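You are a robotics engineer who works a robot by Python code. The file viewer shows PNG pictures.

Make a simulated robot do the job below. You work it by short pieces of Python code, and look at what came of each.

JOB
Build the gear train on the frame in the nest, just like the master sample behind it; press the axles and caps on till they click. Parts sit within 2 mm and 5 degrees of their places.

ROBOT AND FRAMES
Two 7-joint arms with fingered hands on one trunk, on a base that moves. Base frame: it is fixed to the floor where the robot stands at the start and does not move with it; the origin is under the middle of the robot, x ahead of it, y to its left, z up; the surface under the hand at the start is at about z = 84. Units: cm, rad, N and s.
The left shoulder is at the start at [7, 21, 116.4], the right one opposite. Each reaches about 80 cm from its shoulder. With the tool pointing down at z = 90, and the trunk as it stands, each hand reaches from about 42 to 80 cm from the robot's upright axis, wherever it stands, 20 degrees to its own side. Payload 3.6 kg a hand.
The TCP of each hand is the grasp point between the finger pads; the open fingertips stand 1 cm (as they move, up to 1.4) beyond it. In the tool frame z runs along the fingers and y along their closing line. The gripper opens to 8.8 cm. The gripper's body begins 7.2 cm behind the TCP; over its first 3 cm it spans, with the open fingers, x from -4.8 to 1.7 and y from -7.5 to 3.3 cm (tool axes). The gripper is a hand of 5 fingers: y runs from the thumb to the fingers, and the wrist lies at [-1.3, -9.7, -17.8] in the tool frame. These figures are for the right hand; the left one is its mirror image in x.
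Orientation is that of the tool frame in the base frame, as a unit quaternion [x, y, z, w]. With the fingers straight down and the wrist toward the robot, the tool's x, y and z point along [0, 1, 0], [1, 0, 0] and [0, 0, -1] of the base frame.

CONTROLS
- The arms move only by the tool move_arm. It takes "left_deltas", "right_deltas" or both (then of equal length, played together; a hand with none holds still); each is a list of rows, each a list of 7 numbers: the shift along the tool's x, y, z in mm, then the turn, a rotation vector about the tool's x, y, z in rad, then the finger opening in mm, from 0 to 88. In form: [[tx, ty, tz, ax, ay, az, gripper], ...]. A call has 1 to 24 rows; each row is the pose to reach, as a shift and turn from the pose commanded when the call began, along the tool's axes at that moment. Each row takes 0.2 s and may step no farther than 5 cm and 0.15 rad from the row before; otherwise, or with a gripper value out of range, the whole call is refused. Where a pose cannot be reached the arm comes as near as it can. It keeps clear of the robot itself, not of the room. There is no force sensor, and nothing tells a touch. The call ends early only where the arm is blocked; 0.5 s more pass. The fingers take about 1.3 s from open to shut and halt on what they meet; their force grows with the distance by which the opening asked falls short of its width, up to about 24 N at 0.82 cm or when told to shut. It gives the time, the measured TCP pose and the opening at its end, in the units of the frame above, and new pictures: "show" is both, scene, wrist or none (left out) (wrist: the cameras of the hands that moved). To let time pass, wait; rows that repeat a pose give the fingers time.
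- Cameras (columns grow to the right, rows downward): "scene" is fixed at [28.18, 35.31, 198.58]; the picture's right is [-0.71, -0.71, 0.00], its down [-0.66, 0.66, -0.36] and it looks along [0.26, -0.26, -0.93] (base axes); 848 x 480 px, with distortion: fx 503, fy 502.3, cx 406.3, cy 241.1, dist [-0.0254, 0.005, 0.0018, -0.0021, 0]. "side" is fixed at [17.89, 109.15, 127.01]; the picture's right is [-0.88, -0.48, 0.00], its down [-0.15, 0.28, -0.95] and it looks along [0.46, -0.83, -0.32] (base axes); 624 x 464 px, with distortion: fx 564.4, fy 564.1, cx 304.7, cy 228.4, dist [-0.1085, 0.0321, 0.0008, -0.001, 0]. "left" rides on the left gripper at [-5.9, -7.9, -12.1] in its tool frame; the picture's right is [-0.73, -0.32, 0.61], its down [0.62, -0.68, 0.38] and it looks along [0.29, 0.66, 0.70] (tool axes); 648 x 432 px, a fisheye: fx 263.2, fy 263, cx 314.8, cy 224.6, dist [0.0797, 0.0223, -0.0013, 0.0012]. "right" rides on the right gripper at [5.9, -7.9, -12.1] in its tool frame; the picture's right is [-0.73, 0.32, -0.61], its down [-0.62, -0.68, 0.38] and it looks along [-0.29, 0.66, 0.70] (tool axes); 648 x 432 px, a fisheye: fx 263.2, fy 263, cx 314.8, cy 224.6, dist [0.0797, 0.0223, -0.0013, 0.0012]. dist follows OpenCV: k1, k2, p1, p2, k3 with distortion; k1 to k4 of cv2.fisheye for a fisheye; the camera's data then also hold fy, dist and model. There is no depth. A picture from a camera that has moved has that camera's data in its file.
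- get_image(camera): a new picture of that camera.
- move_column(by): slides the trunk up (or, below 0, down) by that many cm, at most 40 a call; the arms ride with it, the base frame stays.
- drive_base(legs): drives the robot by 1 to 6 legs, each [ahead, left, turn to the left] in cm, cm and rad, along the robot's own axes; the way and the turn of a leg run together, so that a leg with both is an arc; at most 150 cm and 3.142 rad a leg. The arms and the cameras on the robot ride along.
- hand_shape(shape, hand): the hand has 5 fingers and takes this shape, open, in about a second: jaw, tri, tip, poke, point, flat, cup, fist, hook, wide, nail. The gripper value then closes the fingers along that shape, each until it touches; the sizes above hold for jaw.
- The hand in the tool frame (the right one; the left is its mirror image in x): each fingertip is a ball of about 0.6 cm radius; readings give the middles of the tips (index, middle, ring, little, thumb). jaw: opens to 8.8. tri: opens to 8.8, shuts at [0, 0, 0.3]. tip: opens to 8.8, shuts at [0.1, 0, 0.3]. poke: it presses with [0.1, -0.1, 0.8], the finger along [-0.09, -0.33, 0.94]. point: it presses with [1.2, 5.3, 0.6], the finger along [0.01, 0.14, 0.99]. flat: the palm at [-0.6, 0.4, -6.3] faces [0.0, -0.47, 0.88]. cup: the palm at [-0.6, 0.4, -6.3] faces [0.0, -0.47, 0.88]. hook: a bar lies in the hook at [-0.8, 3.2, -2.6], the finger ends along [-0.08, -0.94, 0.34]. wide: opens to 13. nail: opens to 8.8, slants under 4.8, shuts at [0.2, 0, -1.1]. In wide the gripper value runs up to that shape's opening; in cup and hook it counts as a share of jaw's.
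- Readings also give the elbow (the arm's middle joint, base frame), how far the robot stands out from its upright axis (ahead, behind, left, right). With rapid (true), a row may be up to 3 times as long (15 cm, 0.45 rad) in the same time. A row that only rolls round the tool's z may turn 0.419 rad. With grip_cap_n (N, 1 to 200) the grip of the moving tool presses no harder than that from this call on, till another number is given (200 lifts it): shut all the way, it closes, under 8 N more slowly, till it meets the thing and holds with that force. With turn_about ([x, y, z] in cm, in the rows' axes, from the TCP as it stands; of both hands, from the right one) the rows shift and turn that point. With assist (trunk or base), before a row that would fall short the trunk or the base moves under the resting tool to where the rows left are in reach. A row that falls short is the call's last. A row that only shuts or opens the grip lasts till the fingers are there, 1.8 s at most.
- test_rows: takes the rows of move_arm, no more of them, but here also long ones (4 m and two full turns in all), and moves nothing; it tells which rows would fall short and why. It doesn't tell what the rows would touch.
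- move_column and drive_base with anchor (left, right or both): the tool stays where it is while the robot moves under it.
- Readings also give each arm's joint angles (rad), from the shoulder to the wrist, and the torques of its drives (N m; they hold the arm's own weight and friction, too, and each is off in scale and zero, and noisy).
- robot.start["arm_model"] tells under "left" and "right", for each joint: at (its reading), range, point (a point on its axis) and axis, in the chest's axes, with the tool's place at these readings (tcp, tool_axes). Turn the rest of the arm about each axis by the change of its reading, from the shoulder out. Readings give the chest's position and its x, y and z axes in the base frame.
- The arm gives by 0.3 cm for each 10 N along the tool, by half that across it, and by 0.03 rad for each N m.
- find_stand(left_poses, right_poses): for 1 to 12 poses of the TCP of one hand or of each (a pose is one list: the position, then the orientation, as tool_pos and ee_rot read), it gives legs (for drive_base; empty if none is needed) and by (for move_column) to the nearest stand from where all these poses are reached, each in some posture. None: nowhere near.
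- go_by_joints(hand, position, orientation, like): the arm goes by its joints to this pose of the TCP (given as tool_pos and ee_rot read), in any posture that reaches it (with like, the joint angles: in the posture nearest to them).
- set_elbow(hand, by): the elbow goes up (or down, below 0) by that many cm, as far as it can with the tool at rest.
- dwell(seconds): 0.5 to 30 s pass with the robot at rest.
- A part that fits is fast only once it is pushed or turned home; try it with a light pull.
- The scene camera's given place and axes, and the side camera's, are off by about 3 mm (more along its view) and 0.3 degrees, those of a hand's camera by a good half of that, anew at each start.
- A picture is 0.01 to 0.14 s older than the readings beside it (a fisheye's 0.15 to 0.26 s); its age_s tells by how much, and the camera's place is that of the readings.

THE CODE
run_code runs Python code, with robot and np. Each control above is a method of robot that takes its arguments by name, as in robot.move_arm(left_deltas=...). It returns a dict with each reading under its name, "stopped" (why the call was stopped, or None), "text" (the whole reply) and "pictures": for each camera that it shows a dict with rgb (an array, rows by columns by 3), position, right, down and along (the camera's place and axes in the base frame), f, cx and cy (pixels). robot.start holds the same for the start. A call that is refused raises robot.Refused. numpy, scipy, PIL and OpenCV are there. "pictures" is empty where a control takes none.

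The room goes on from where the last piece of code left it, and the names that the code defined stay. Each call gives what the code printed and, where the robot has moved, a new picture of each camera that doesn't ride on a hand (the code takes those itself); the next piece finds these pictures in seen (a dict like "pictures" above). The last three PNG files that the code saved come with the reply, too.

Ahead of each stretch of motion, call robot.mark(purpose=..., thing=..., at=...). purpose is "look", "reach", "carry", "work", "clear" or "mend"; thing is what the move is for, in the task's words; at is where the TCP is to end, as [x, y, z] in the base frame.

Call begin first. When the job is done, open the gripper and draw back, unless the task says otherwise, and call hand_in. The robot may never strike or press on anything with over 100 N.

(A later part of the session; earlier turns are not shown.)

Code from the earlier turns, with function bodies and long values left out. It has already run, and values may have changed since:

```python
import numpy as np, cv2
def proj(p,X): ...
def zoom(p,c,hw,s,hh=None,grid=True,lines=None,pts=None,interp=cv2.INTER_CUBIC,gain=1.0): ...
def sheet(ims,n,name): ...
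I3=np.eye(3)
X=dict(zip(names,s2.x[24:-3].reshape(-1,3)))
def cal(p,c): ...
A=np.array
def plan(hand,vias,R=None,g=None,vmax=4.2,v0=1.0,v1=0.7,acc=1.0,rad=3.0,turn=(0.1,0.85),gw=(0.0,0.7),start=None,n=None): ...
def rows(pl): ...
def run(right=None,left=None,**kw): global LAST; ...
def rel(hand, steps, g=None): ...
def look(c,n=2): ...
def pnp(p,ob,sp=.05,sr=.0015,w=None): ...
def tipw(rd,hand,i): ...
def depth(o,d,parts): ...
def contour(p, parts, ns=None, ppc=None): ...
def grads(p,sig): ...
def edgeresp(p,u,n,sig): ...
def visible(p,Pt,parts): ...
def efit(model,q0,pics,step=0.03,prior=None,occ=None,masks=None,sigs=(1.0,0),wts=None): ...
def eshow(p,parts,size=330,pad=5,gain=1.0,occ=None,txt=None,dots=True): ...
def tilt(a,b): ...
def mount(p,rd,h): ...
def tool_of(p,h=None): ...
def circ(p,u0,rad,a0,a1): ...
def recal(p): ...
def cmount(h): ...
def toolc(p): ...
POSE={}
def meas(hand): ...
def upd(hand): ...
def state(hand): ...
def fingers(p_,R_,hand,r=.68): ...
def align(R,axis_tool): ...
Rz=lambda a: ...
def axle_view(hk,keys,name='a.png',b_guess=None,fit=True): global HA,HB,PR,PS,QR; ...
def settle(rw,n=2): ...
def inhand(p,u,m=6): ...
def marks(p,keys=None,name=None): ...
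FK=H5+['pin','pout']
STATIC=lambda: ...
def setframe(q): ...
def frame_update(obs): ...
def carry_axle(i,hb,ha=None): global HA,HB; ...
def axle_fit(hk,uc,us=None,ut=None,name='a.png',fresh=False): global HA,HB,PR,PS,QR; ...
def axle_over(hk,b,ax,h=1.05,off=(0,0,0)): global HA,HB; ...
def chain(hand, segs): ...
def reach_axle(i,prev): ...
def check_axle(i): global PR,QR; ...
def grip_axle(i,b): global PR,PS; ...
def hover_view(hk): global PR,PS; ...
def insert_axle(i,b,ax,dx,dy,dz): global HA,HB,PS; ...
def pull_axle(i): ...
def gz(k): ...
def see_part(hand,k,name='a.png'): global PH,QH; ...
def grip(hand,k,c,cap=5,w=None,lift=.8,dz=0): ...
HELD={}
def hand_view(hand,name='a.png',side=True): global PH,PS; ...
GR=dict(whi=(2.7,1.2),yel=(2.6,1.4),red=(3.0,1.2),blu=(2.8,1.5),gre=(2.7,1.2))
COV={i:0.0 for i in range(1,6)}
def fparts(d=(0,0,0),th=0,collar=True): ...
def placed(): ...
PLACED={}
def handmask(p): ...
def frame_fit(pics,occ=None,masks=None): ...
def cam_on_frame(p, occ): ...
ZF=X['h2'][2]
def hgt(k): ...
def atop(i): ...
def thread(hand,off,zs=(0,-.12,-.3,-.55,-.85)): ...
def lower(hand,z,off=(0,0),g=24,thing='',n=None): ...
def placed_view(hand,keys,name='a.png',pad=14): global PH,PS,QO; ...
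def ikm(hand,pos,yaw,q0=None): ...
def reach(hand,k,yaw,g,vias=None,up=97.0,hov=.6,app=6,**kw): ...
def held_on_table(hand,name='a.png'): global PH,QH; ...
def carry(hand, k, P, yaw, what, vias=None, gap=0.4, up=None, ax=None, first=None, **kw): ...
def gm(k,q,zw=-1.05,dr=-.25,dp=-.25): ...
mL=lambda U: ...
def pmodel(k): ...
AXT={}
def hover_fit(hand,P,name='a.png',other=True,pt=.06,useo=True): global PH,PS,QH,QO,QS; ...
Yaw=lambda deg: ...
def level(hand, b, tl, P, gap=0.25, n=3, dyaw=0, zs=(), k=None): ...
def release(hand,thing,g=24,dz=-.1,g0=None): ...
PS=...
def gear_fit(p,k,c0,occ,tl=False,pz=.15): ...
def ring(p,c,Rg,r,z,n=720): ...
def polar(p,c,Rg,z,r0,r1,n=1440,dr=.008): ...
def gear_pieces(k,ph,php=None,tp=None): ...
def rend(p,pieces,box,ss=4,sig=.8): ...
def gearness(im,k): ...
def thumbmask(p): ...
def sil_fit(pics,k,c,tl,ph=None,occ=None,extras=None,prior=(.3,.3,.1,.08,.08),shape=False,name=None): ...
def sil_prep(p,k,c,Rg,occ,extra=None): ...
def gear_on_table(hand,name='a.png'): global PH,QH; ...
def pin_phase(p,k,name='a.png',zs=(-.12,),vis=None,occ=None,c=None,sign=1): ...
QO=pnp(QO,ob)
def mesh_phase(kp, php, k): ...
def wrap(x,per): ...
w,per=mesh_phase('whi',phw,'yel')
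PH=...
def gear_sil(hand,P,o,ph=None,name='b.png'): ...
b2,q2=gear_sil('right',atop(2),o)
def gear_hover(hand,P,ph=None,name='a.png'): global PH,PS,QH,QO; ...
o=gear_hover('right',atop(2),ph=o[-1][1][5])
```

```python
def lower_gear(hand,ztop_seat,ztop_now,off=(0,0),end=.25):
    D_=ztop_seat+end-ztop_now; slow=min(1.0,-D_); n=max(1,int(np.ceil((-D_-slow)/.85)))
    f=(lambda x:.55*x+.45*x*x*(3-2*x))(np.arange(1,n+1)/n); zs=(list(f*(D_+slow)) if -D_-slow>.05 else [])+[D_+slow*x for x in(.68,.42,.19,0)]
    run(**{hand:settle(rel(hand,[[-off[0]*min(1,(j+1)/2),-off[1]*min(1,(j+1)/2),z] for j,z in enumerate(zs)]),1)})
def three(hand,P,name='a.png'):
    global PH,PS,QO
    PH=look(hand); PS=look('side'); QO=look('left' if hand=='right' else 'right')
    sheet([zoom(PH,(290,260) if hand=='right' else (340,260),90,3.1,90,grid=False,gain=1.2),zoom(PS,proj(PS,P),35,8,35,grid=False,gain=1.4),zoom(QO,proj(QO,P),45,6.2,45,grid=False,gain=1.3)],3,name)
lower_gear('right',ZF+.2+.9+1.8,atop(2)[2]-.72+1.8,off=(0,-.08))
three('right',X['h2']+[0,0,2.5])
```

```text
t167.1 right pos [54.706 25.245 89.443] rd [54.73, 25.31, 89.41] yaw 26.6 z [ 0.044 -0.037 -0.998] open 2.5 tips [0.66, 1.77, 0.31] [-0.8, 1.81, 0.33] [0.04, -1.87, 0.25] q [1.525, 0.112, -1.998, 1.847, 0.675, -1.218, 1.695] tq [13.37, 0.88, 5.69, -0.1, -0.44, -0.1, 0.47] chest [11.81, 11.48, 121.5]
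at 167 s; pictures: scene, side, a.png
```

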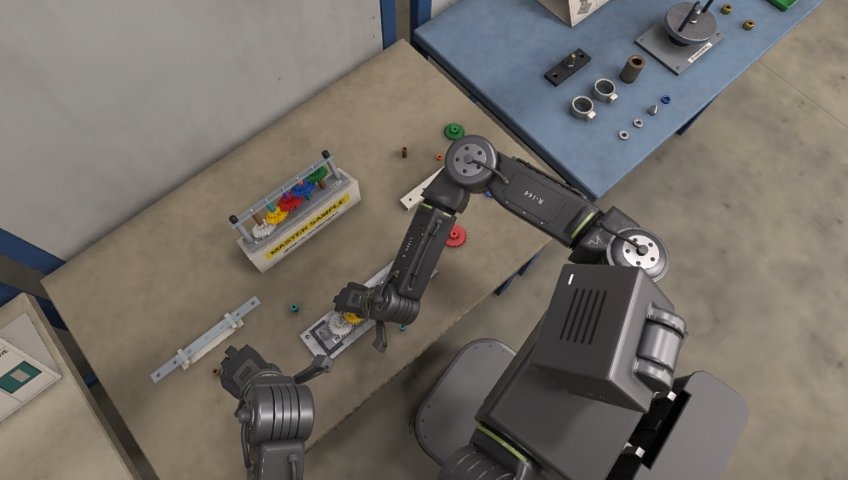

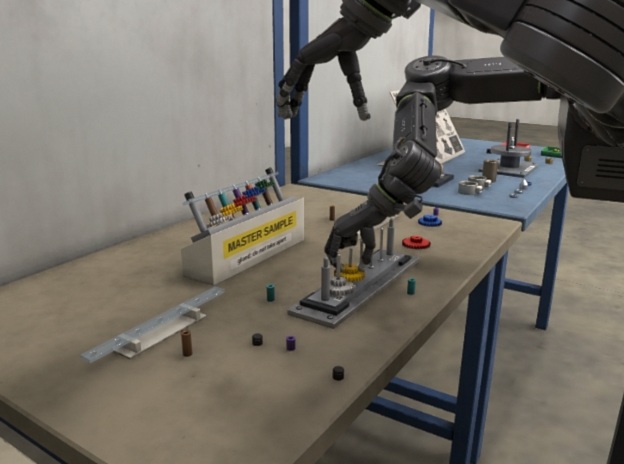

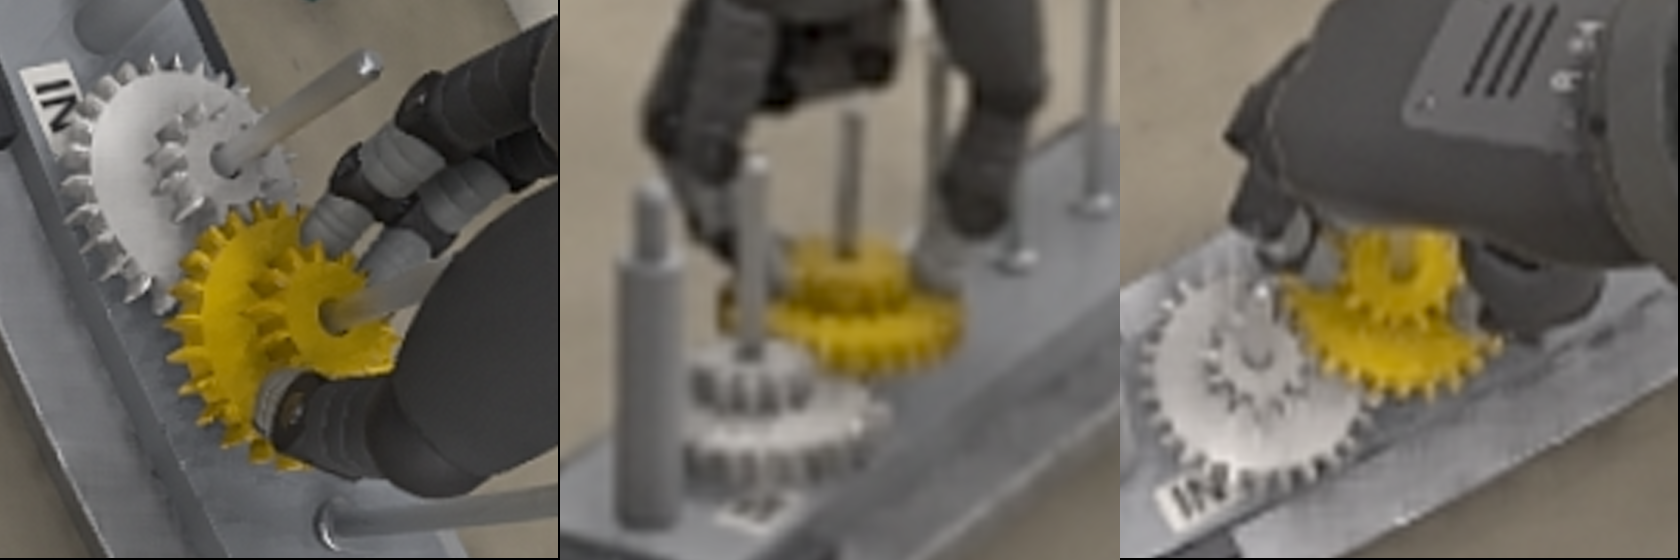

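```python
release('right','yellow gear on axle 2',g=38,dz=-.05,g0=27)
PLACED['yel']=(2,1.1); COV[2]=2.9
placed_view('right',['yel'],pad=8,name='b.png')
if reach('right','puR',20,26,vias=[[56.5,2,96.5]],hov=.7):
    c=see_part('right','puR')
```

```text
t169.1 right pos [54.61  25.262 89.241] rd [54.72, 25.2, 89.2] yaw 26.6 z [ 0.042 -0.039 -0.998] open 3.77 tips [0.74, 2.53, 0.36] [-0.73, 2.5, 0.46] [0.02, -2.54, 0.28] q [1.524, 0.112, -1.998, 1.843, 0.674, -1.218, 1.695] tq [13.42, 0.46, 5.58, -0.4, -0.33, -0.01, 0.46] chest [11.8, 11.48, 121.5] 
21 rows
t174.2 right pos [ 55.039 -29.587  85.985] rd [55.06, -29.59, 85.9] yaw 19.9 z [-0.     0.006 -1.   ] open 2.8 tips [0.73, 1.89, 0.32] [-0.75, 1.94, 0.24] [-0.03, -2.02, 0.26] q [1.585, 1.721, -2.182, 1.876, 1.398, -0.354, -0.037] tq [4.28, 0.14, 5.28, -0.15, 0.13, 0.48, 0.51] chest [11.56, 11.22, 121.57] 
 pnp right [ 0.053  0.148 -0.029  0.045 -0.015  0.113] rms 0.12 4
puR [ 55.05  -29.549  85.919] map [ 55.031 -29.541  85.919] in tool [0.155 0.143 0.121] ['blu', 'brR', 'orB', 'red']
at 174 s; pictures: scene, side, b.png, a.png
```

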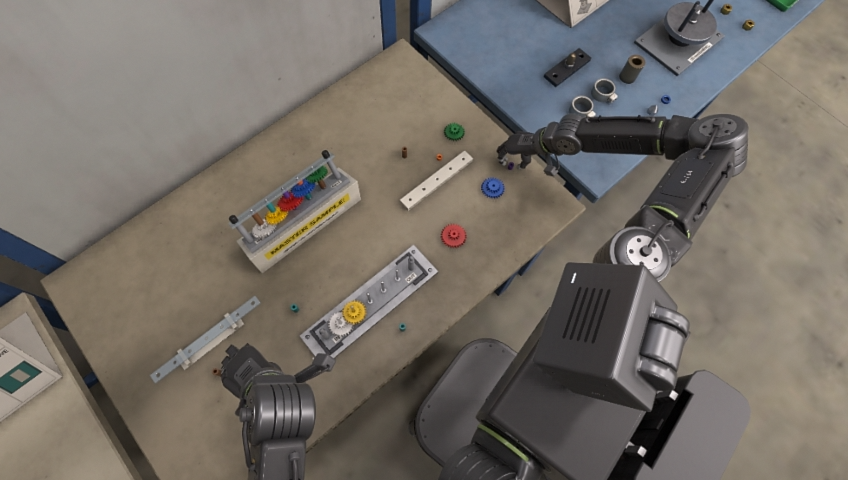

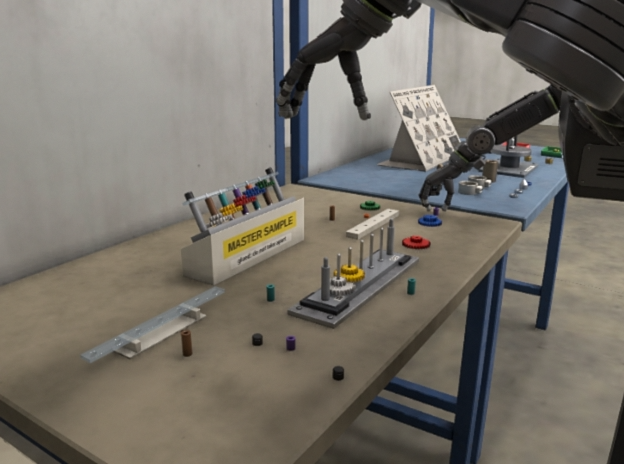

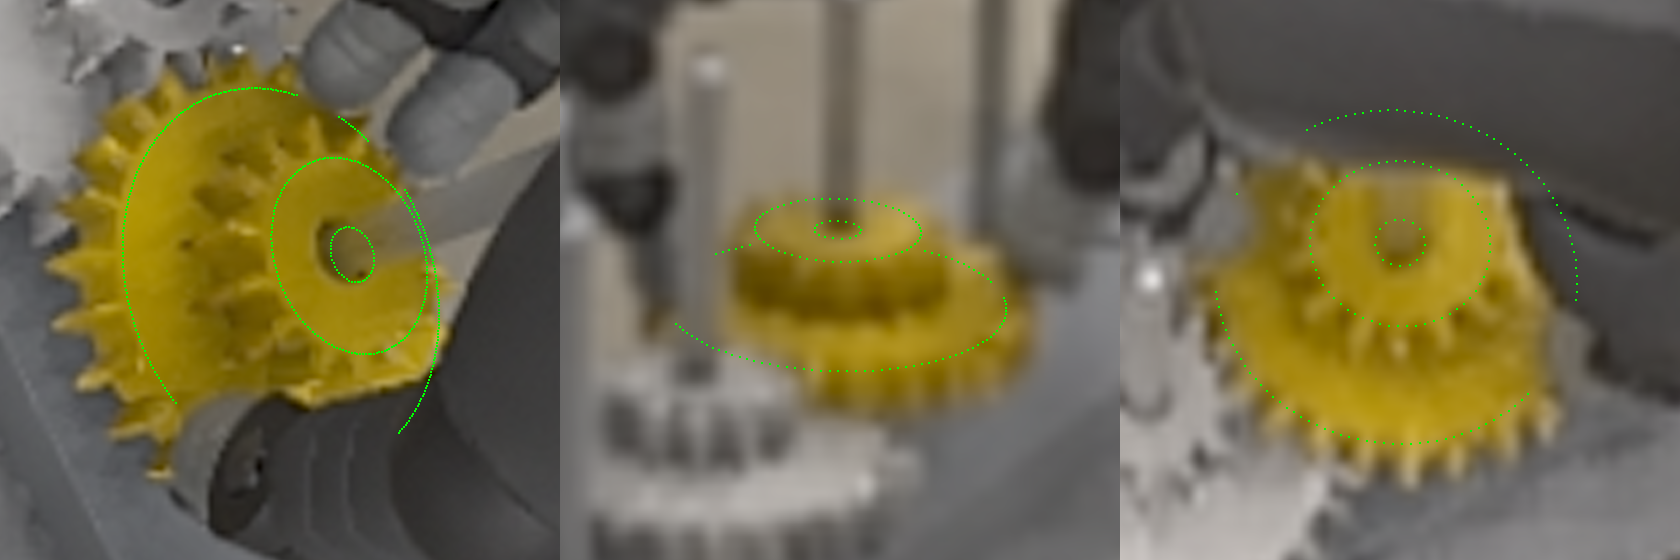

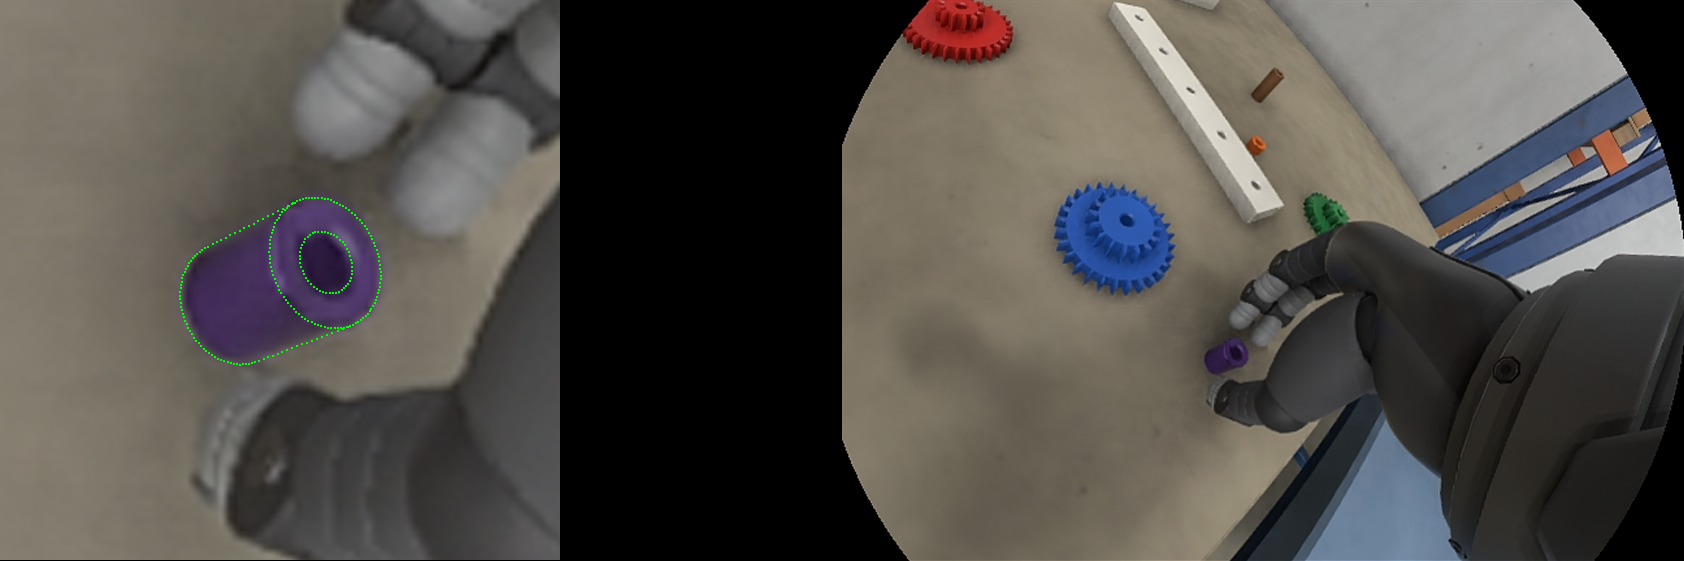

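```python
GC=A([0.02,0.08,0])
grip('right','puR',c,cap=3,w=19)
def spacer_on_table(hand,name='a.png'):
    global PH
    k,ct=HELD[hand][:2]; PH=look(hand,3); p_,R_=toolc(PH); occ=fingers(p_,R_,hand); c0=p_+R_@ct; c0[2]=X[k][2]
    m=lambda q:[(c0+q[:3],tilt(q[3],q[4]),pmodel(k))]
    q=efit(m,np.zeros(5),[PH],step=[.04,.04,.03,.02,.02],prior=[.2,.2,.04,.06,.06],occ=occ,sigs=(1,.5,0))
    HELD[hand]=(k,R_.T@(c0+q[:3]-p_)); AXT[hand]=R_.T@tilt(q[3],q[4])[:,2]; print('held',HELD[hand],q)
    sheet([eshow(PH,m(q),560,pad=18,gain=1.3,occ=occ)],1,name); return q
q=spacer_on_table('right','b.png')
if np.abs(q[3:]).max()<.1 and carry('right','puR',atop(3),28,'purple spacer onto axle 3',vias=[[56.5,0]],first=92,gap=.4,ax=None):
    o=hover_fit('right',atop(3))
```

```text
t176.4 right pos [ 55.004 -29.563  85.333] rd [54.98, -29.6, 85.38] yaw 19.9 z [ 0.003  0.004 -1.   ] open 0.72 tips [0.76, 0.87, 0.29] [-0.76, 0.71, 0.34] [-0.02, -1.19, 0.21] q [1.546, 1.696, -2.185, 1.862, 1.375, -0.311, -0.007] tq [4.06, 0.95, 5.21, -0.06, 0.16, 0.51, 0.45] chest [11.59, 11.25, 121.9] 
held at ('puR', array([-0.001,  0.051, -0.586]))
held ('puR', array([ 0.099,  0.022, -0.575])) [-0.061  0.085 -0.042 -0.024  0.   ]
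20 rows
t181.4 right pos [54.694 20.798 94.684] rd [54.73, 20.81, 94.71] yaw 27.8 z [-0.004  0.002 -1.   ] open 0.52 tips [0.76, 0.87, 0.29] [-0.78, 0.55, 0.37] [-0.01, -1.1, 0.34] q [1.648, 0.316, -1.943, 2.054, 0.78, -1.18, 1.632] tq [12.67, 0.96, 5.1, -0.42, -0.37, -0.04, 0.48] chest [11.62, 11.52, 121.32] 
 cam on frame [-0.059 -0.056 -0.028]
 pnp left [ 0.035  0.074  0.044  0.047  0.008 -0.077] rms 0.09 5
 cam on frame [ 0.023  0.018 -0.02 ]
hand q [ 0.036 -0.069 -0.06   0.037  0.015] bottom-rod top [0.043 0.061 0.322] top in tool [ 0.021  0.022 -0.515]
hand+side q [-0.079 -0.07   0.075  0.047  0.01 ] bottom-rod top [-0.064  0.078  0.458] top in tool [ 0.074 -0.081 -0.65 ]
all q [-0.031 -0.054  0.019  0.041  0.013] bottom-rod top [-0.022  0.083  0.401] top in tool [ 0.066 -0.031 -0.594]
at 181 s; pictures: scene, side, b.png, a.png
```

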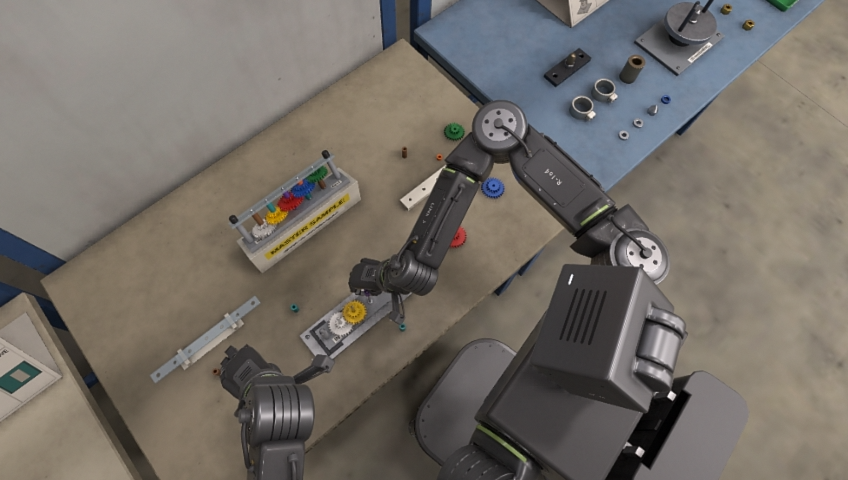

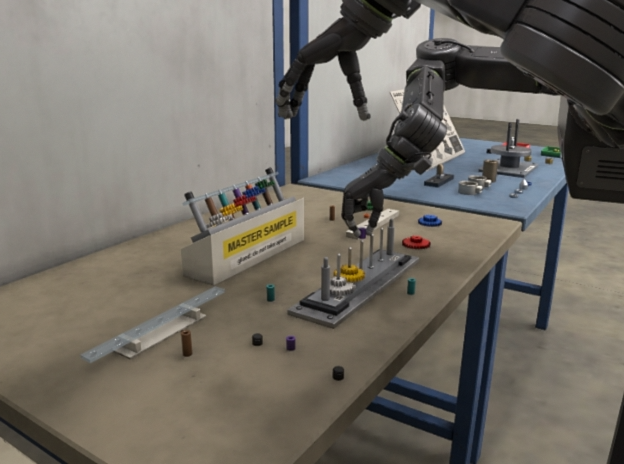

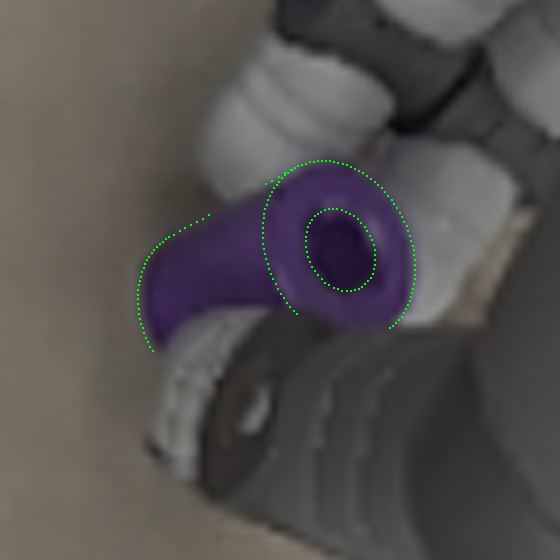

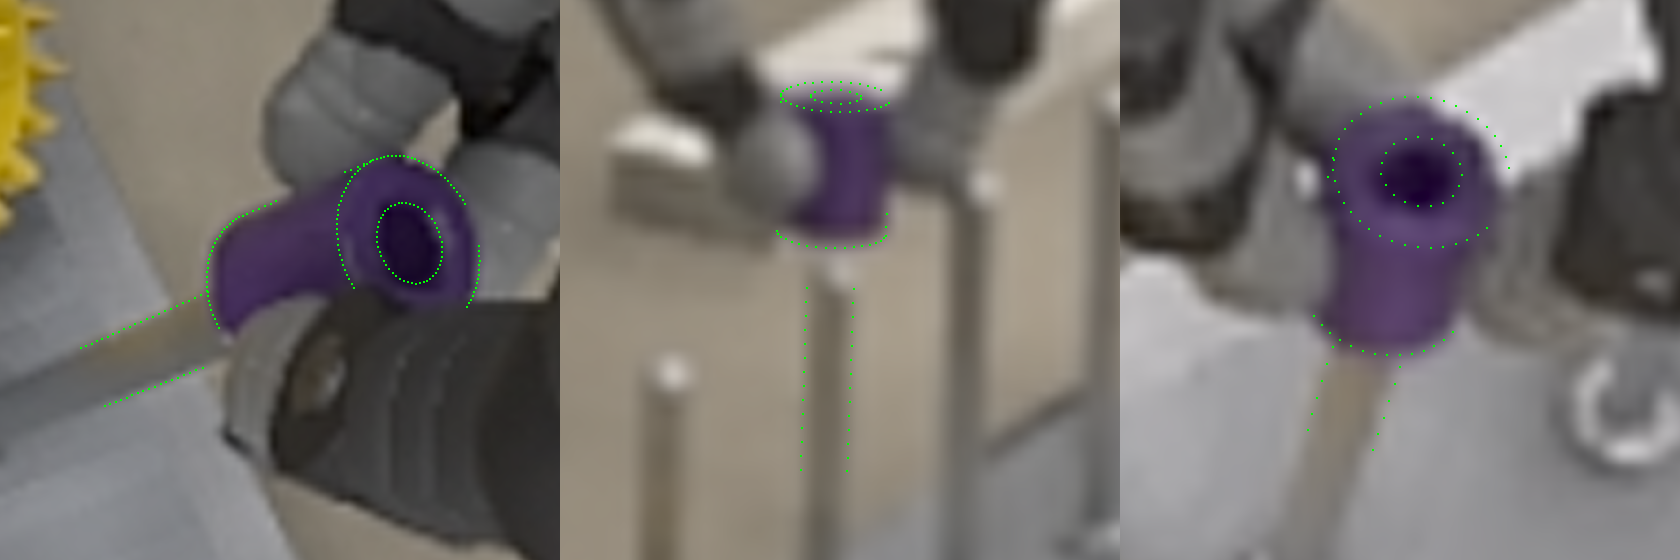

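```python
HELD['right']=('puR',A([.06,-.03,-.59])); AXT['right']=meas('right')[1].T@tilt(.04,.013)[:,2]
thread('right',[-.02,.08],zs=(-.1,-.28,-.5,-.8,-1.15))
o=hover_fit('right',atop(3))
```

```text
t182.8 right pos [54.669 20.783 93.284] rd [54.64, 20.76, 93.28] yaw 27.9 z [-0.005  0.002 -1.   ] open 0.52 tips [0.76, 0.87, 0.29] [-0.78, 0.55, 0.37] [-0.01, -1.1, 0.34] q [1.618, 0.312, -1.958, 2.04, 0.744, -1.175, 1.641] tq [12.74, 0.47, 5.41, -0.5, -0.37, 0.07, 0.48] chest [11.63, 11.53, 121.32] 
 cam on frame [-0.078 -0.179  0.163]
 pnp left [ 0.028  0.069  0.049  0.051  0.006 -0.078] rms 0.08 5
 cam on frame [0.01  0.012 0.017]
hand q [ 0.055 -0.013 -0.062  0.045  0.008] bottom-rod top [ 0.045 -0.041 -0.853] top in tool [ 0.022  0.012 -0.529]
hand+side q [ 0.039 -0.017 -0.042  0.052  0.011] bottom-rod top [ 0.024 -0.033 -0.833] top in tool [ 0.026 -0.003 -0.548]
all q [ 0.055  0.002 -0.063  0.038  0.015] bottom-rod top [ 0.034 -0.039 -0.855] top in tool [ 0.036  0.02  -0.527]
at 183 s; pictures: scene, side, a.png
```

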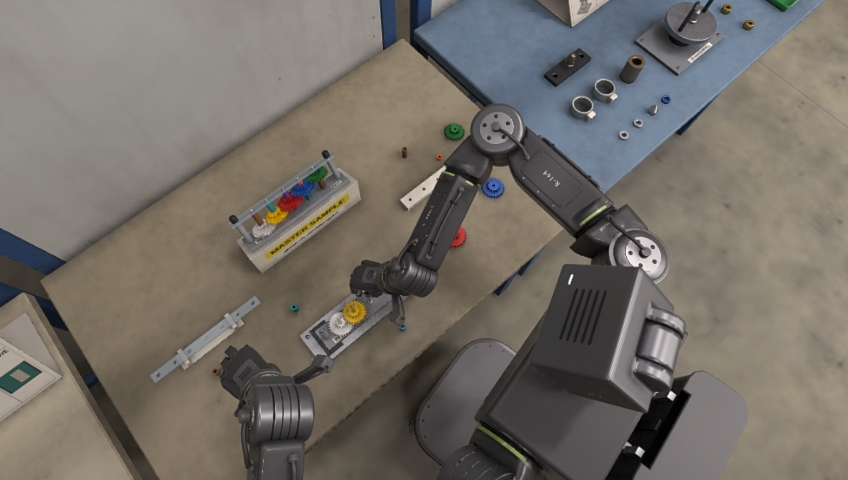

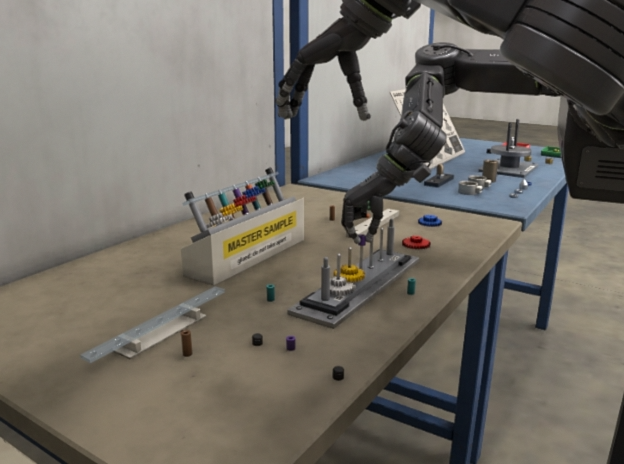

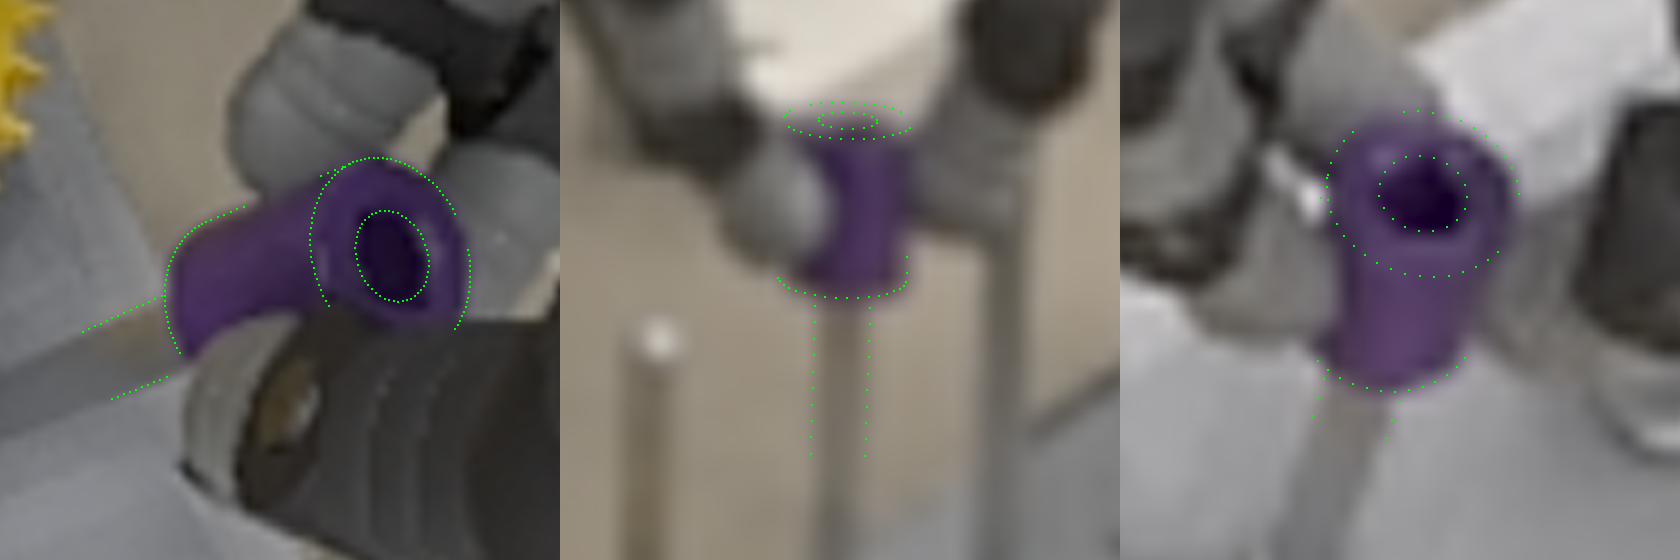

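```python
lower('right',89.7,(.03,-.04))
release('right','purple spacer on axle 3',g=23,dz=-.05)
PLACED['puR']=(3,.2); COV[3]=2.0
placed_view('right',['puR'],pad=12,name='b.png')
```

```text
t184.3 right pos [54.613 20.809 89.678] rd [54.56, 20.83, 89.64] yaw 27.8 z [-0.003  0.    -1.   ] open 0.52 tips [0.76, 0.87, 0.29] [-0.78, 0.55, 0.37] [-0.01, -1.1, 0.34] q [1.536, 0.291, -2.007, 1.986, 0.644, -1.147, 1.67] tq [13.32, -0.11, 5.27, -0.03, -0.34, 0.13, 0.5] chest [11.67, 11.53, 121.57] 
t186.1 right pos [54.683 20.755 89.663] rd [54.66, 20.75, 89.65] yaw 27.8 z [-0.003  0.002 -1.   ] open 2.17 tips [0.67, 1.64, 0.29] [-0.83, 1.66, 0.34] [0.02, -1.79, 0.29] q [1.536, 0.293, -2.007, 1.986, 0.642, -1.145, 1.67] tq [13.04, 0.45, 5.49, -0.05, -0.32, 0.03, 0.45] chest [11.66, 11.53, 121.56]
at 186 s; pictures: scene, side, b.png
```

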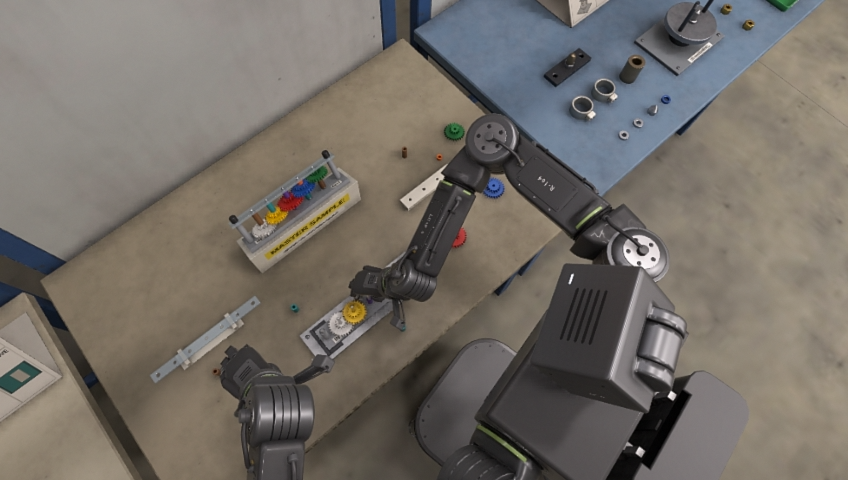

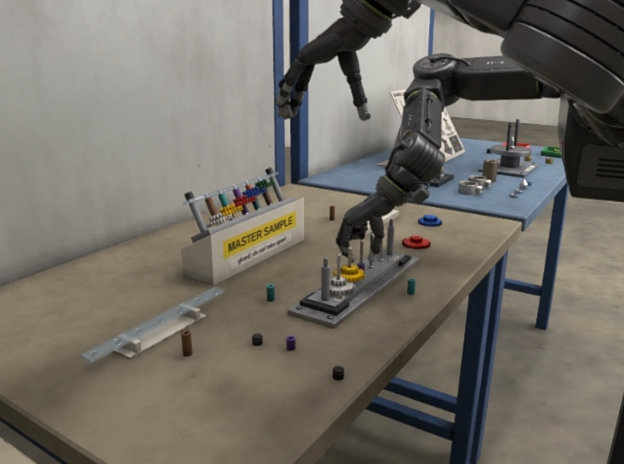

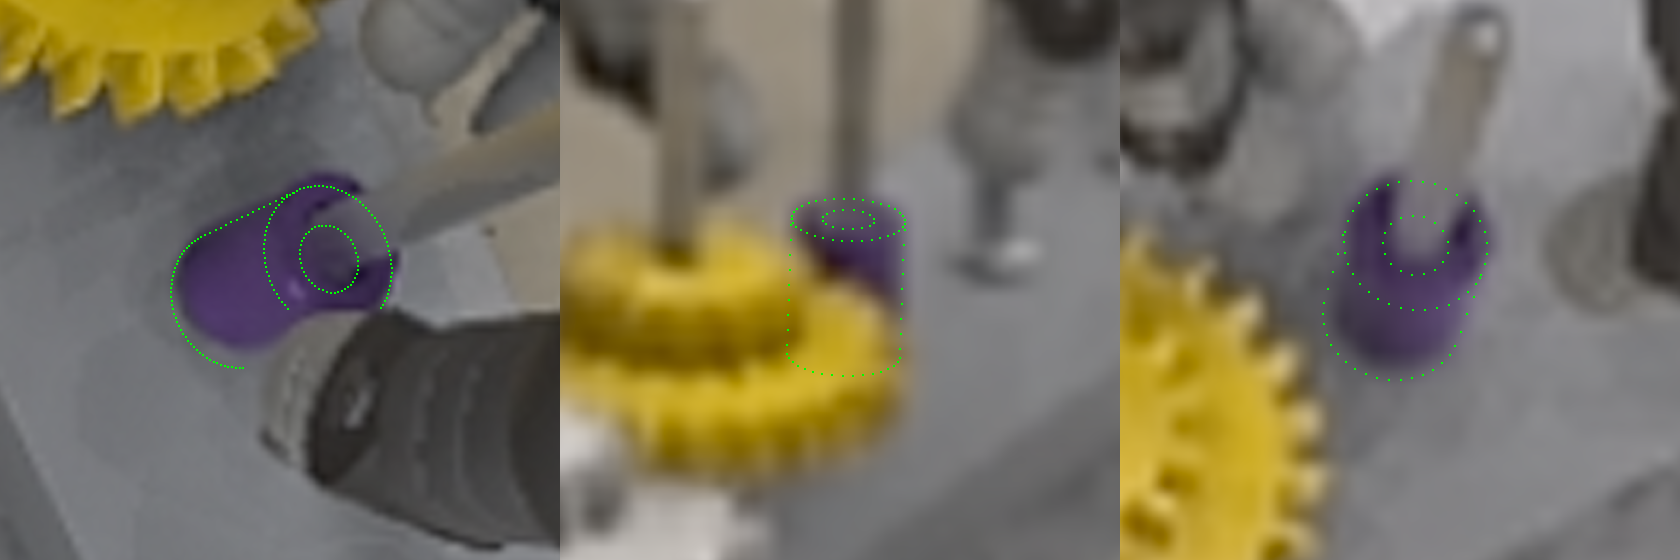

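```python
PHY=PH
def see_gear(hand,k,name='a.png'):
    global PH,QH
    PH=look(hand,3); ob=marks(PH,[j for j in X if j not in FK and j!=k]); QH=pnp(PH,ob) if len(ob)>1 else PH; p_,R_=toolc(QH); POSE[hand]=(p_,R_); occ=fingers(p_,R_,hand)
    c=X[k].copy()
    for it in range(2): c,q=sil_fit([QH],k,c,(0,0),occ=occ,prior=(.4,.4,.03,.002,.002))
    print(k,c,'map',X[k],'in tool',R_.T@(c-p_),'phase',q[5],list(ob))
    sheet([eshow(QH,[(c,I3,pmodel(k))],560,pad=25,gain=1.3,occ=occ),zoom(QH,(324,216),324,1.3,216,grid=False)],2,name); return c
def left_view(n=5):
    p=look('left',n); ob=marks(p,[j for j in X if j not in FK]); return pnp(p,ob)
if reach('right','red',25,40,vias=[[55,3,96.3]],up=96.5,hov=.7):
    c=see_gear('right','red')
    QO=left_view(); PS=look('side',4); PC=look('scene',4)
    for nm,pics in (('left',[QO]),('scene',[PC]),('all',[QO,PS,PC])): print(nm,frame_fit(pics))
    phy=pin_phase(QO,'yel',name='b.png')
```

```text
14 rows
t189.4 right pos [52.192 -5.453 86.621] rd [52.12, -5.47, 86.53] yaw 25.4 z [ 0.005 -0.001 -1.   ] open 3.79 tips [0.65, 2.61, 0.4] [-0.77, 2.57, 0.37] [0.01, -2.65, 0.32] q [1.463, 1.237, -2.169, 2.347, 0.297, -0.834, 1.344] tq [8.03, 1.18, 4.02, 1.49, -0.22, 0.17, 0.44] chest [11.59, 11.34, 121.36] 
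red [52.63  -5.118 85.891] map [52.337 -5.119 85.939] in tool [0.127 0.488 0.792] phase 0.010669048228020813 []
 pnp left [ 0.027  0.018  0.054 -0.01   0.003 -0.078] rms 0.05 5
left [ 0.073 -0.069 -0.007]
scene [0.015 0.014 0.002]
all [-0.003 -0.02   0.002]
  r 1.2799999999999998 phase deg -10.8 amp 9.5
  r 1.3699999999999999 phase deg -10.7 amp 8.2
  r 1.46 phase deg -10.1 amp 4.9
centre off [-0.045  0.016]
at 189 s; pictures: scene, side, a.png, b.png
```

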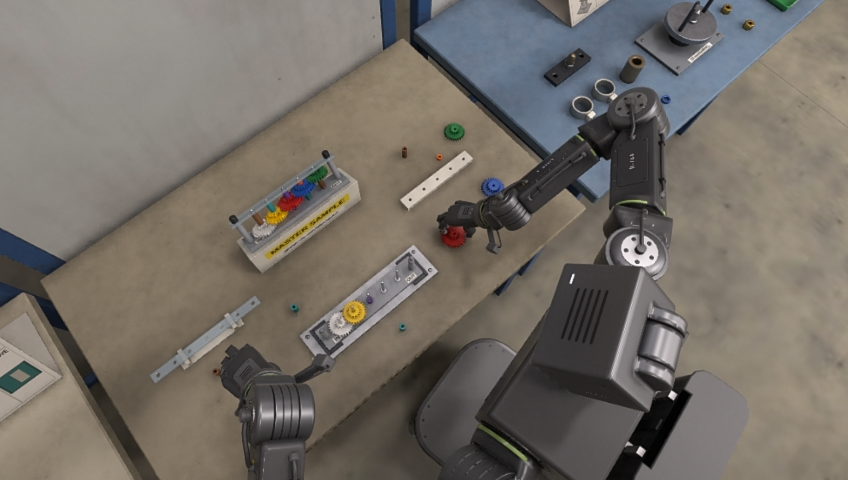

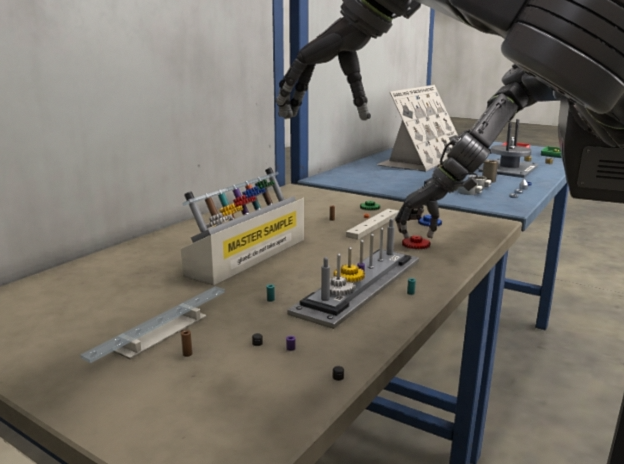

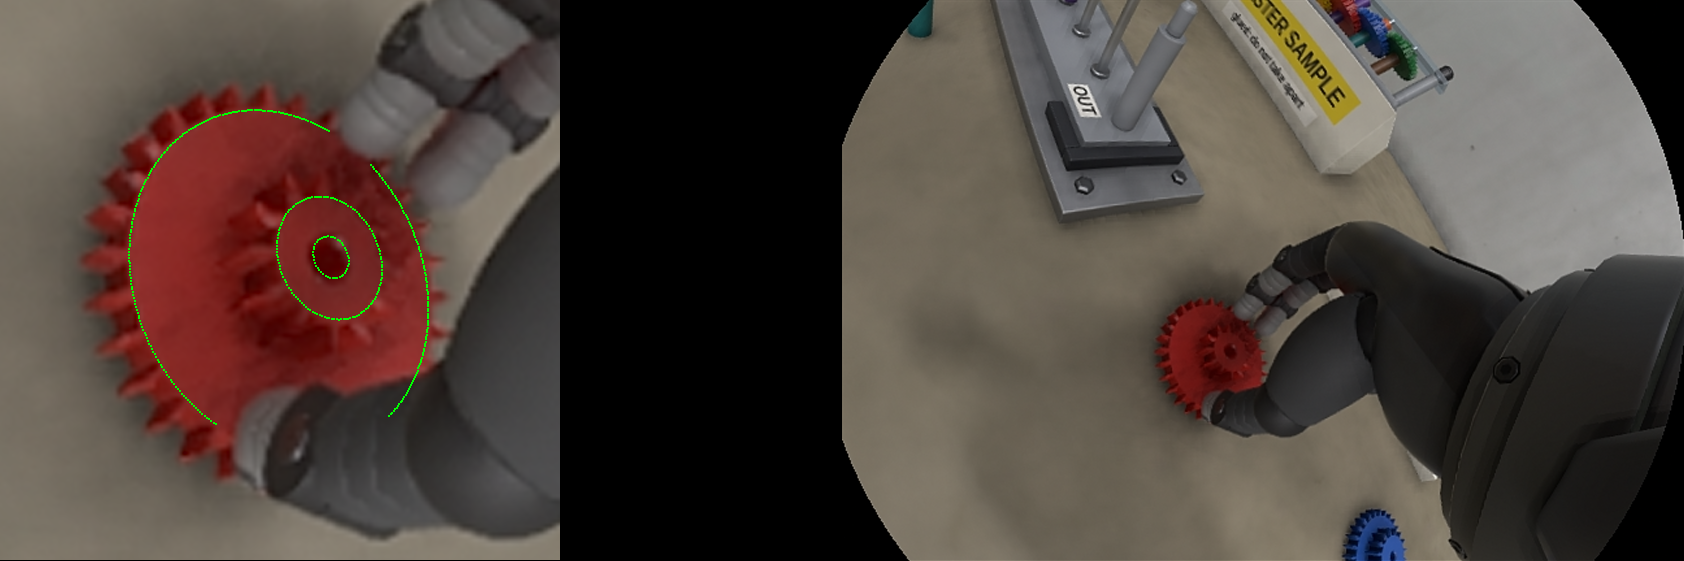

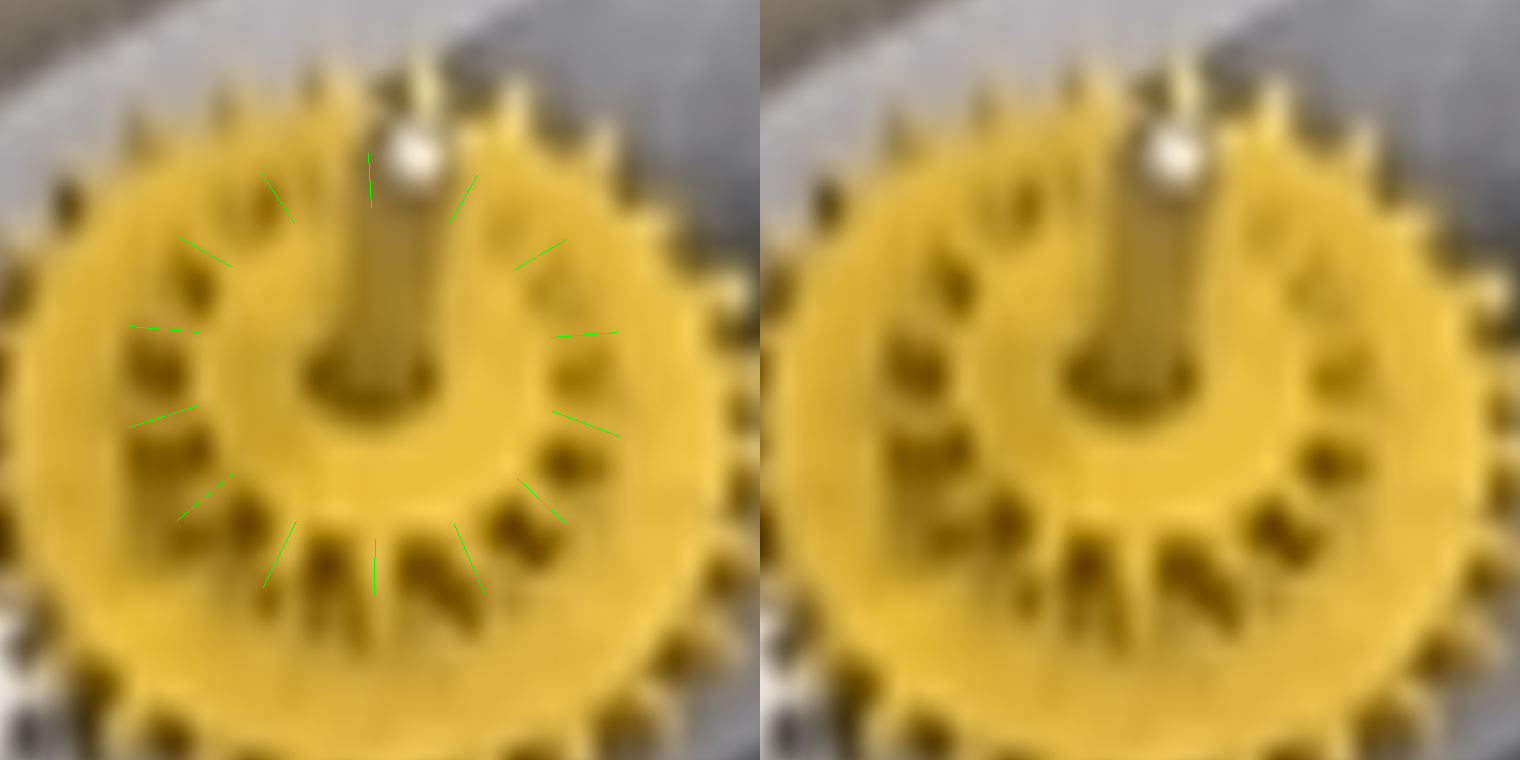

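```python
GC=A([0.0,0.10,0])
grip('right','red',c+[-.04,0,0],cap=4,w=33,dz=0.0)
gear_on_table('right')
```

```text
t191.1 right pos [52.619 -4.994 85.759] rd [52.54, -4.99, 85.73] yaw 25.3 z [ 0.007  0.    -1.   ] open 2.29 tips [0.7, 1.2, 0.48] [-0.68, 1.3, 0.37] [-0.03, -2.49, 0.15] q [1.436, 1.206, -2.159, 2.32, 0.272, -0.833, 1.374] tq [6.28, 1.15, 2.59, 1.02, 0.1, 0.04, 0.43] chest [11.57, 11.36, 121.36] 
held at ('red', array([-0.1  , -0.078, -0.131]))
flat [-0.106 -0.203 -0.075] [-0.11  -0.058 -0.086 -0.     0.     0.028] 
free [-0.113 -0.195 -0.059] [ 0.01  -0.003 -0.016  0.002  0.006  0.027]
at 191 s; pictures: scene, side, b.png, a.png
```

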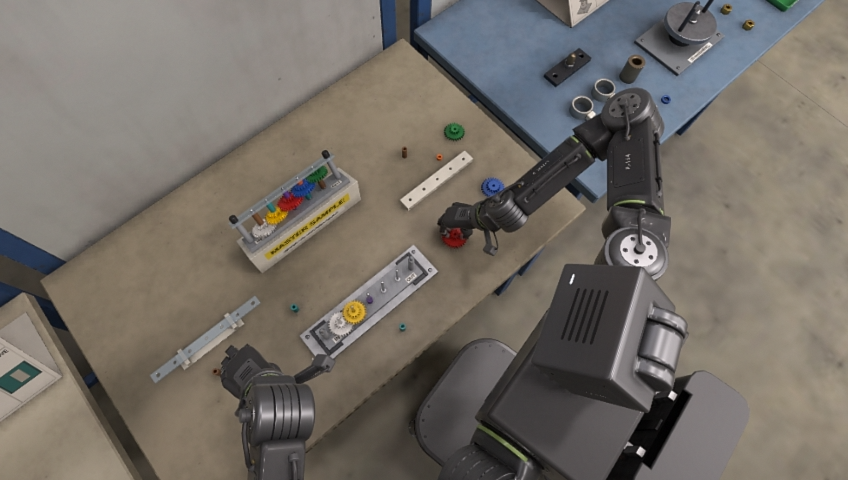

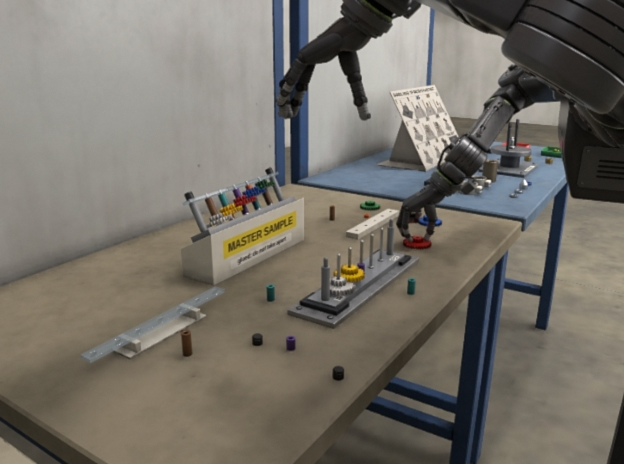

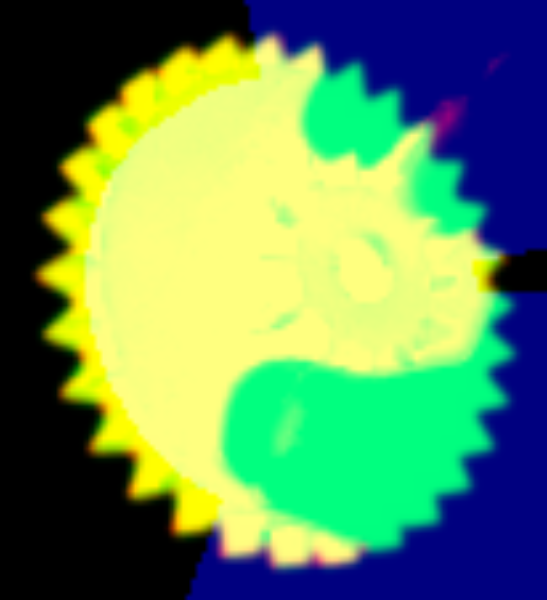

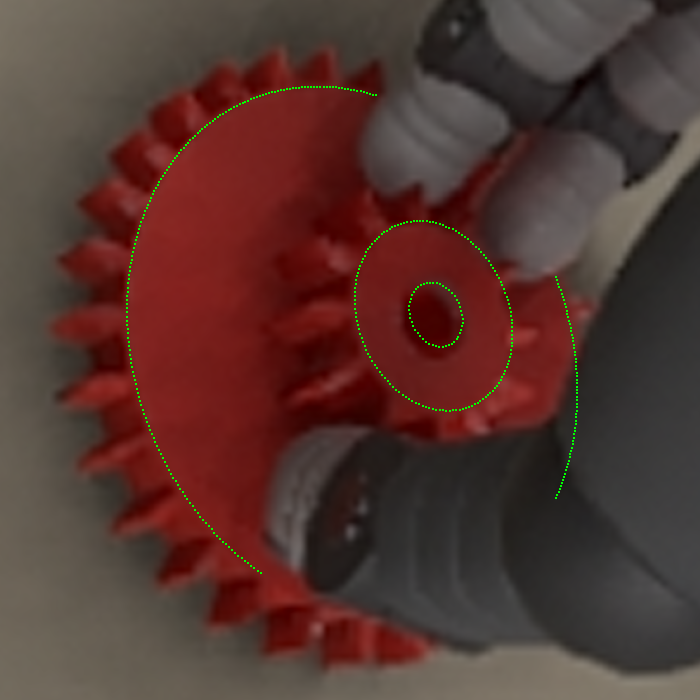

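```python
robot.mark(purpose='carry',thing='red gear onto axle 3',at=[54.6,20.8,95.2])
run(right=rel('right',[[-.1,-.05,.1],[-.15,-.07,.18],[-.15,-.07,.2],[-.15,-.07,.2]]))
gear_on_table('right')
```

```text
t192.2 right pos [52.4   -5.031 85.861] rd [52.43, -5.11, 85.88] yaw 25.4 z [ 0.006 -0.    -1.   ] open 2.1 tips [0.73, 1.26, 0.27] [-0.81, 1.2, 0.28] [-0.01, -2.25, 0.22] q [1.436, 1.21, -2.161, 2.323, 0.274, -0.834, 1.37] tq [8.01, 1.68, 4.12, 1.45, -0.24, 0.19, 0.46] chest [11.59, 11.34, 121.35] 
flat [-0.202 -0.309 -0.052] [-0.065 -0.129 -0.039  0.     0.     0.024] 
free [-0.217 -0.307 -0.042] [ 0.009 -0.012 -0.01   0.009  0.015  0.024]
at 192 s; pictures: scene, side, b.png, a.png
```

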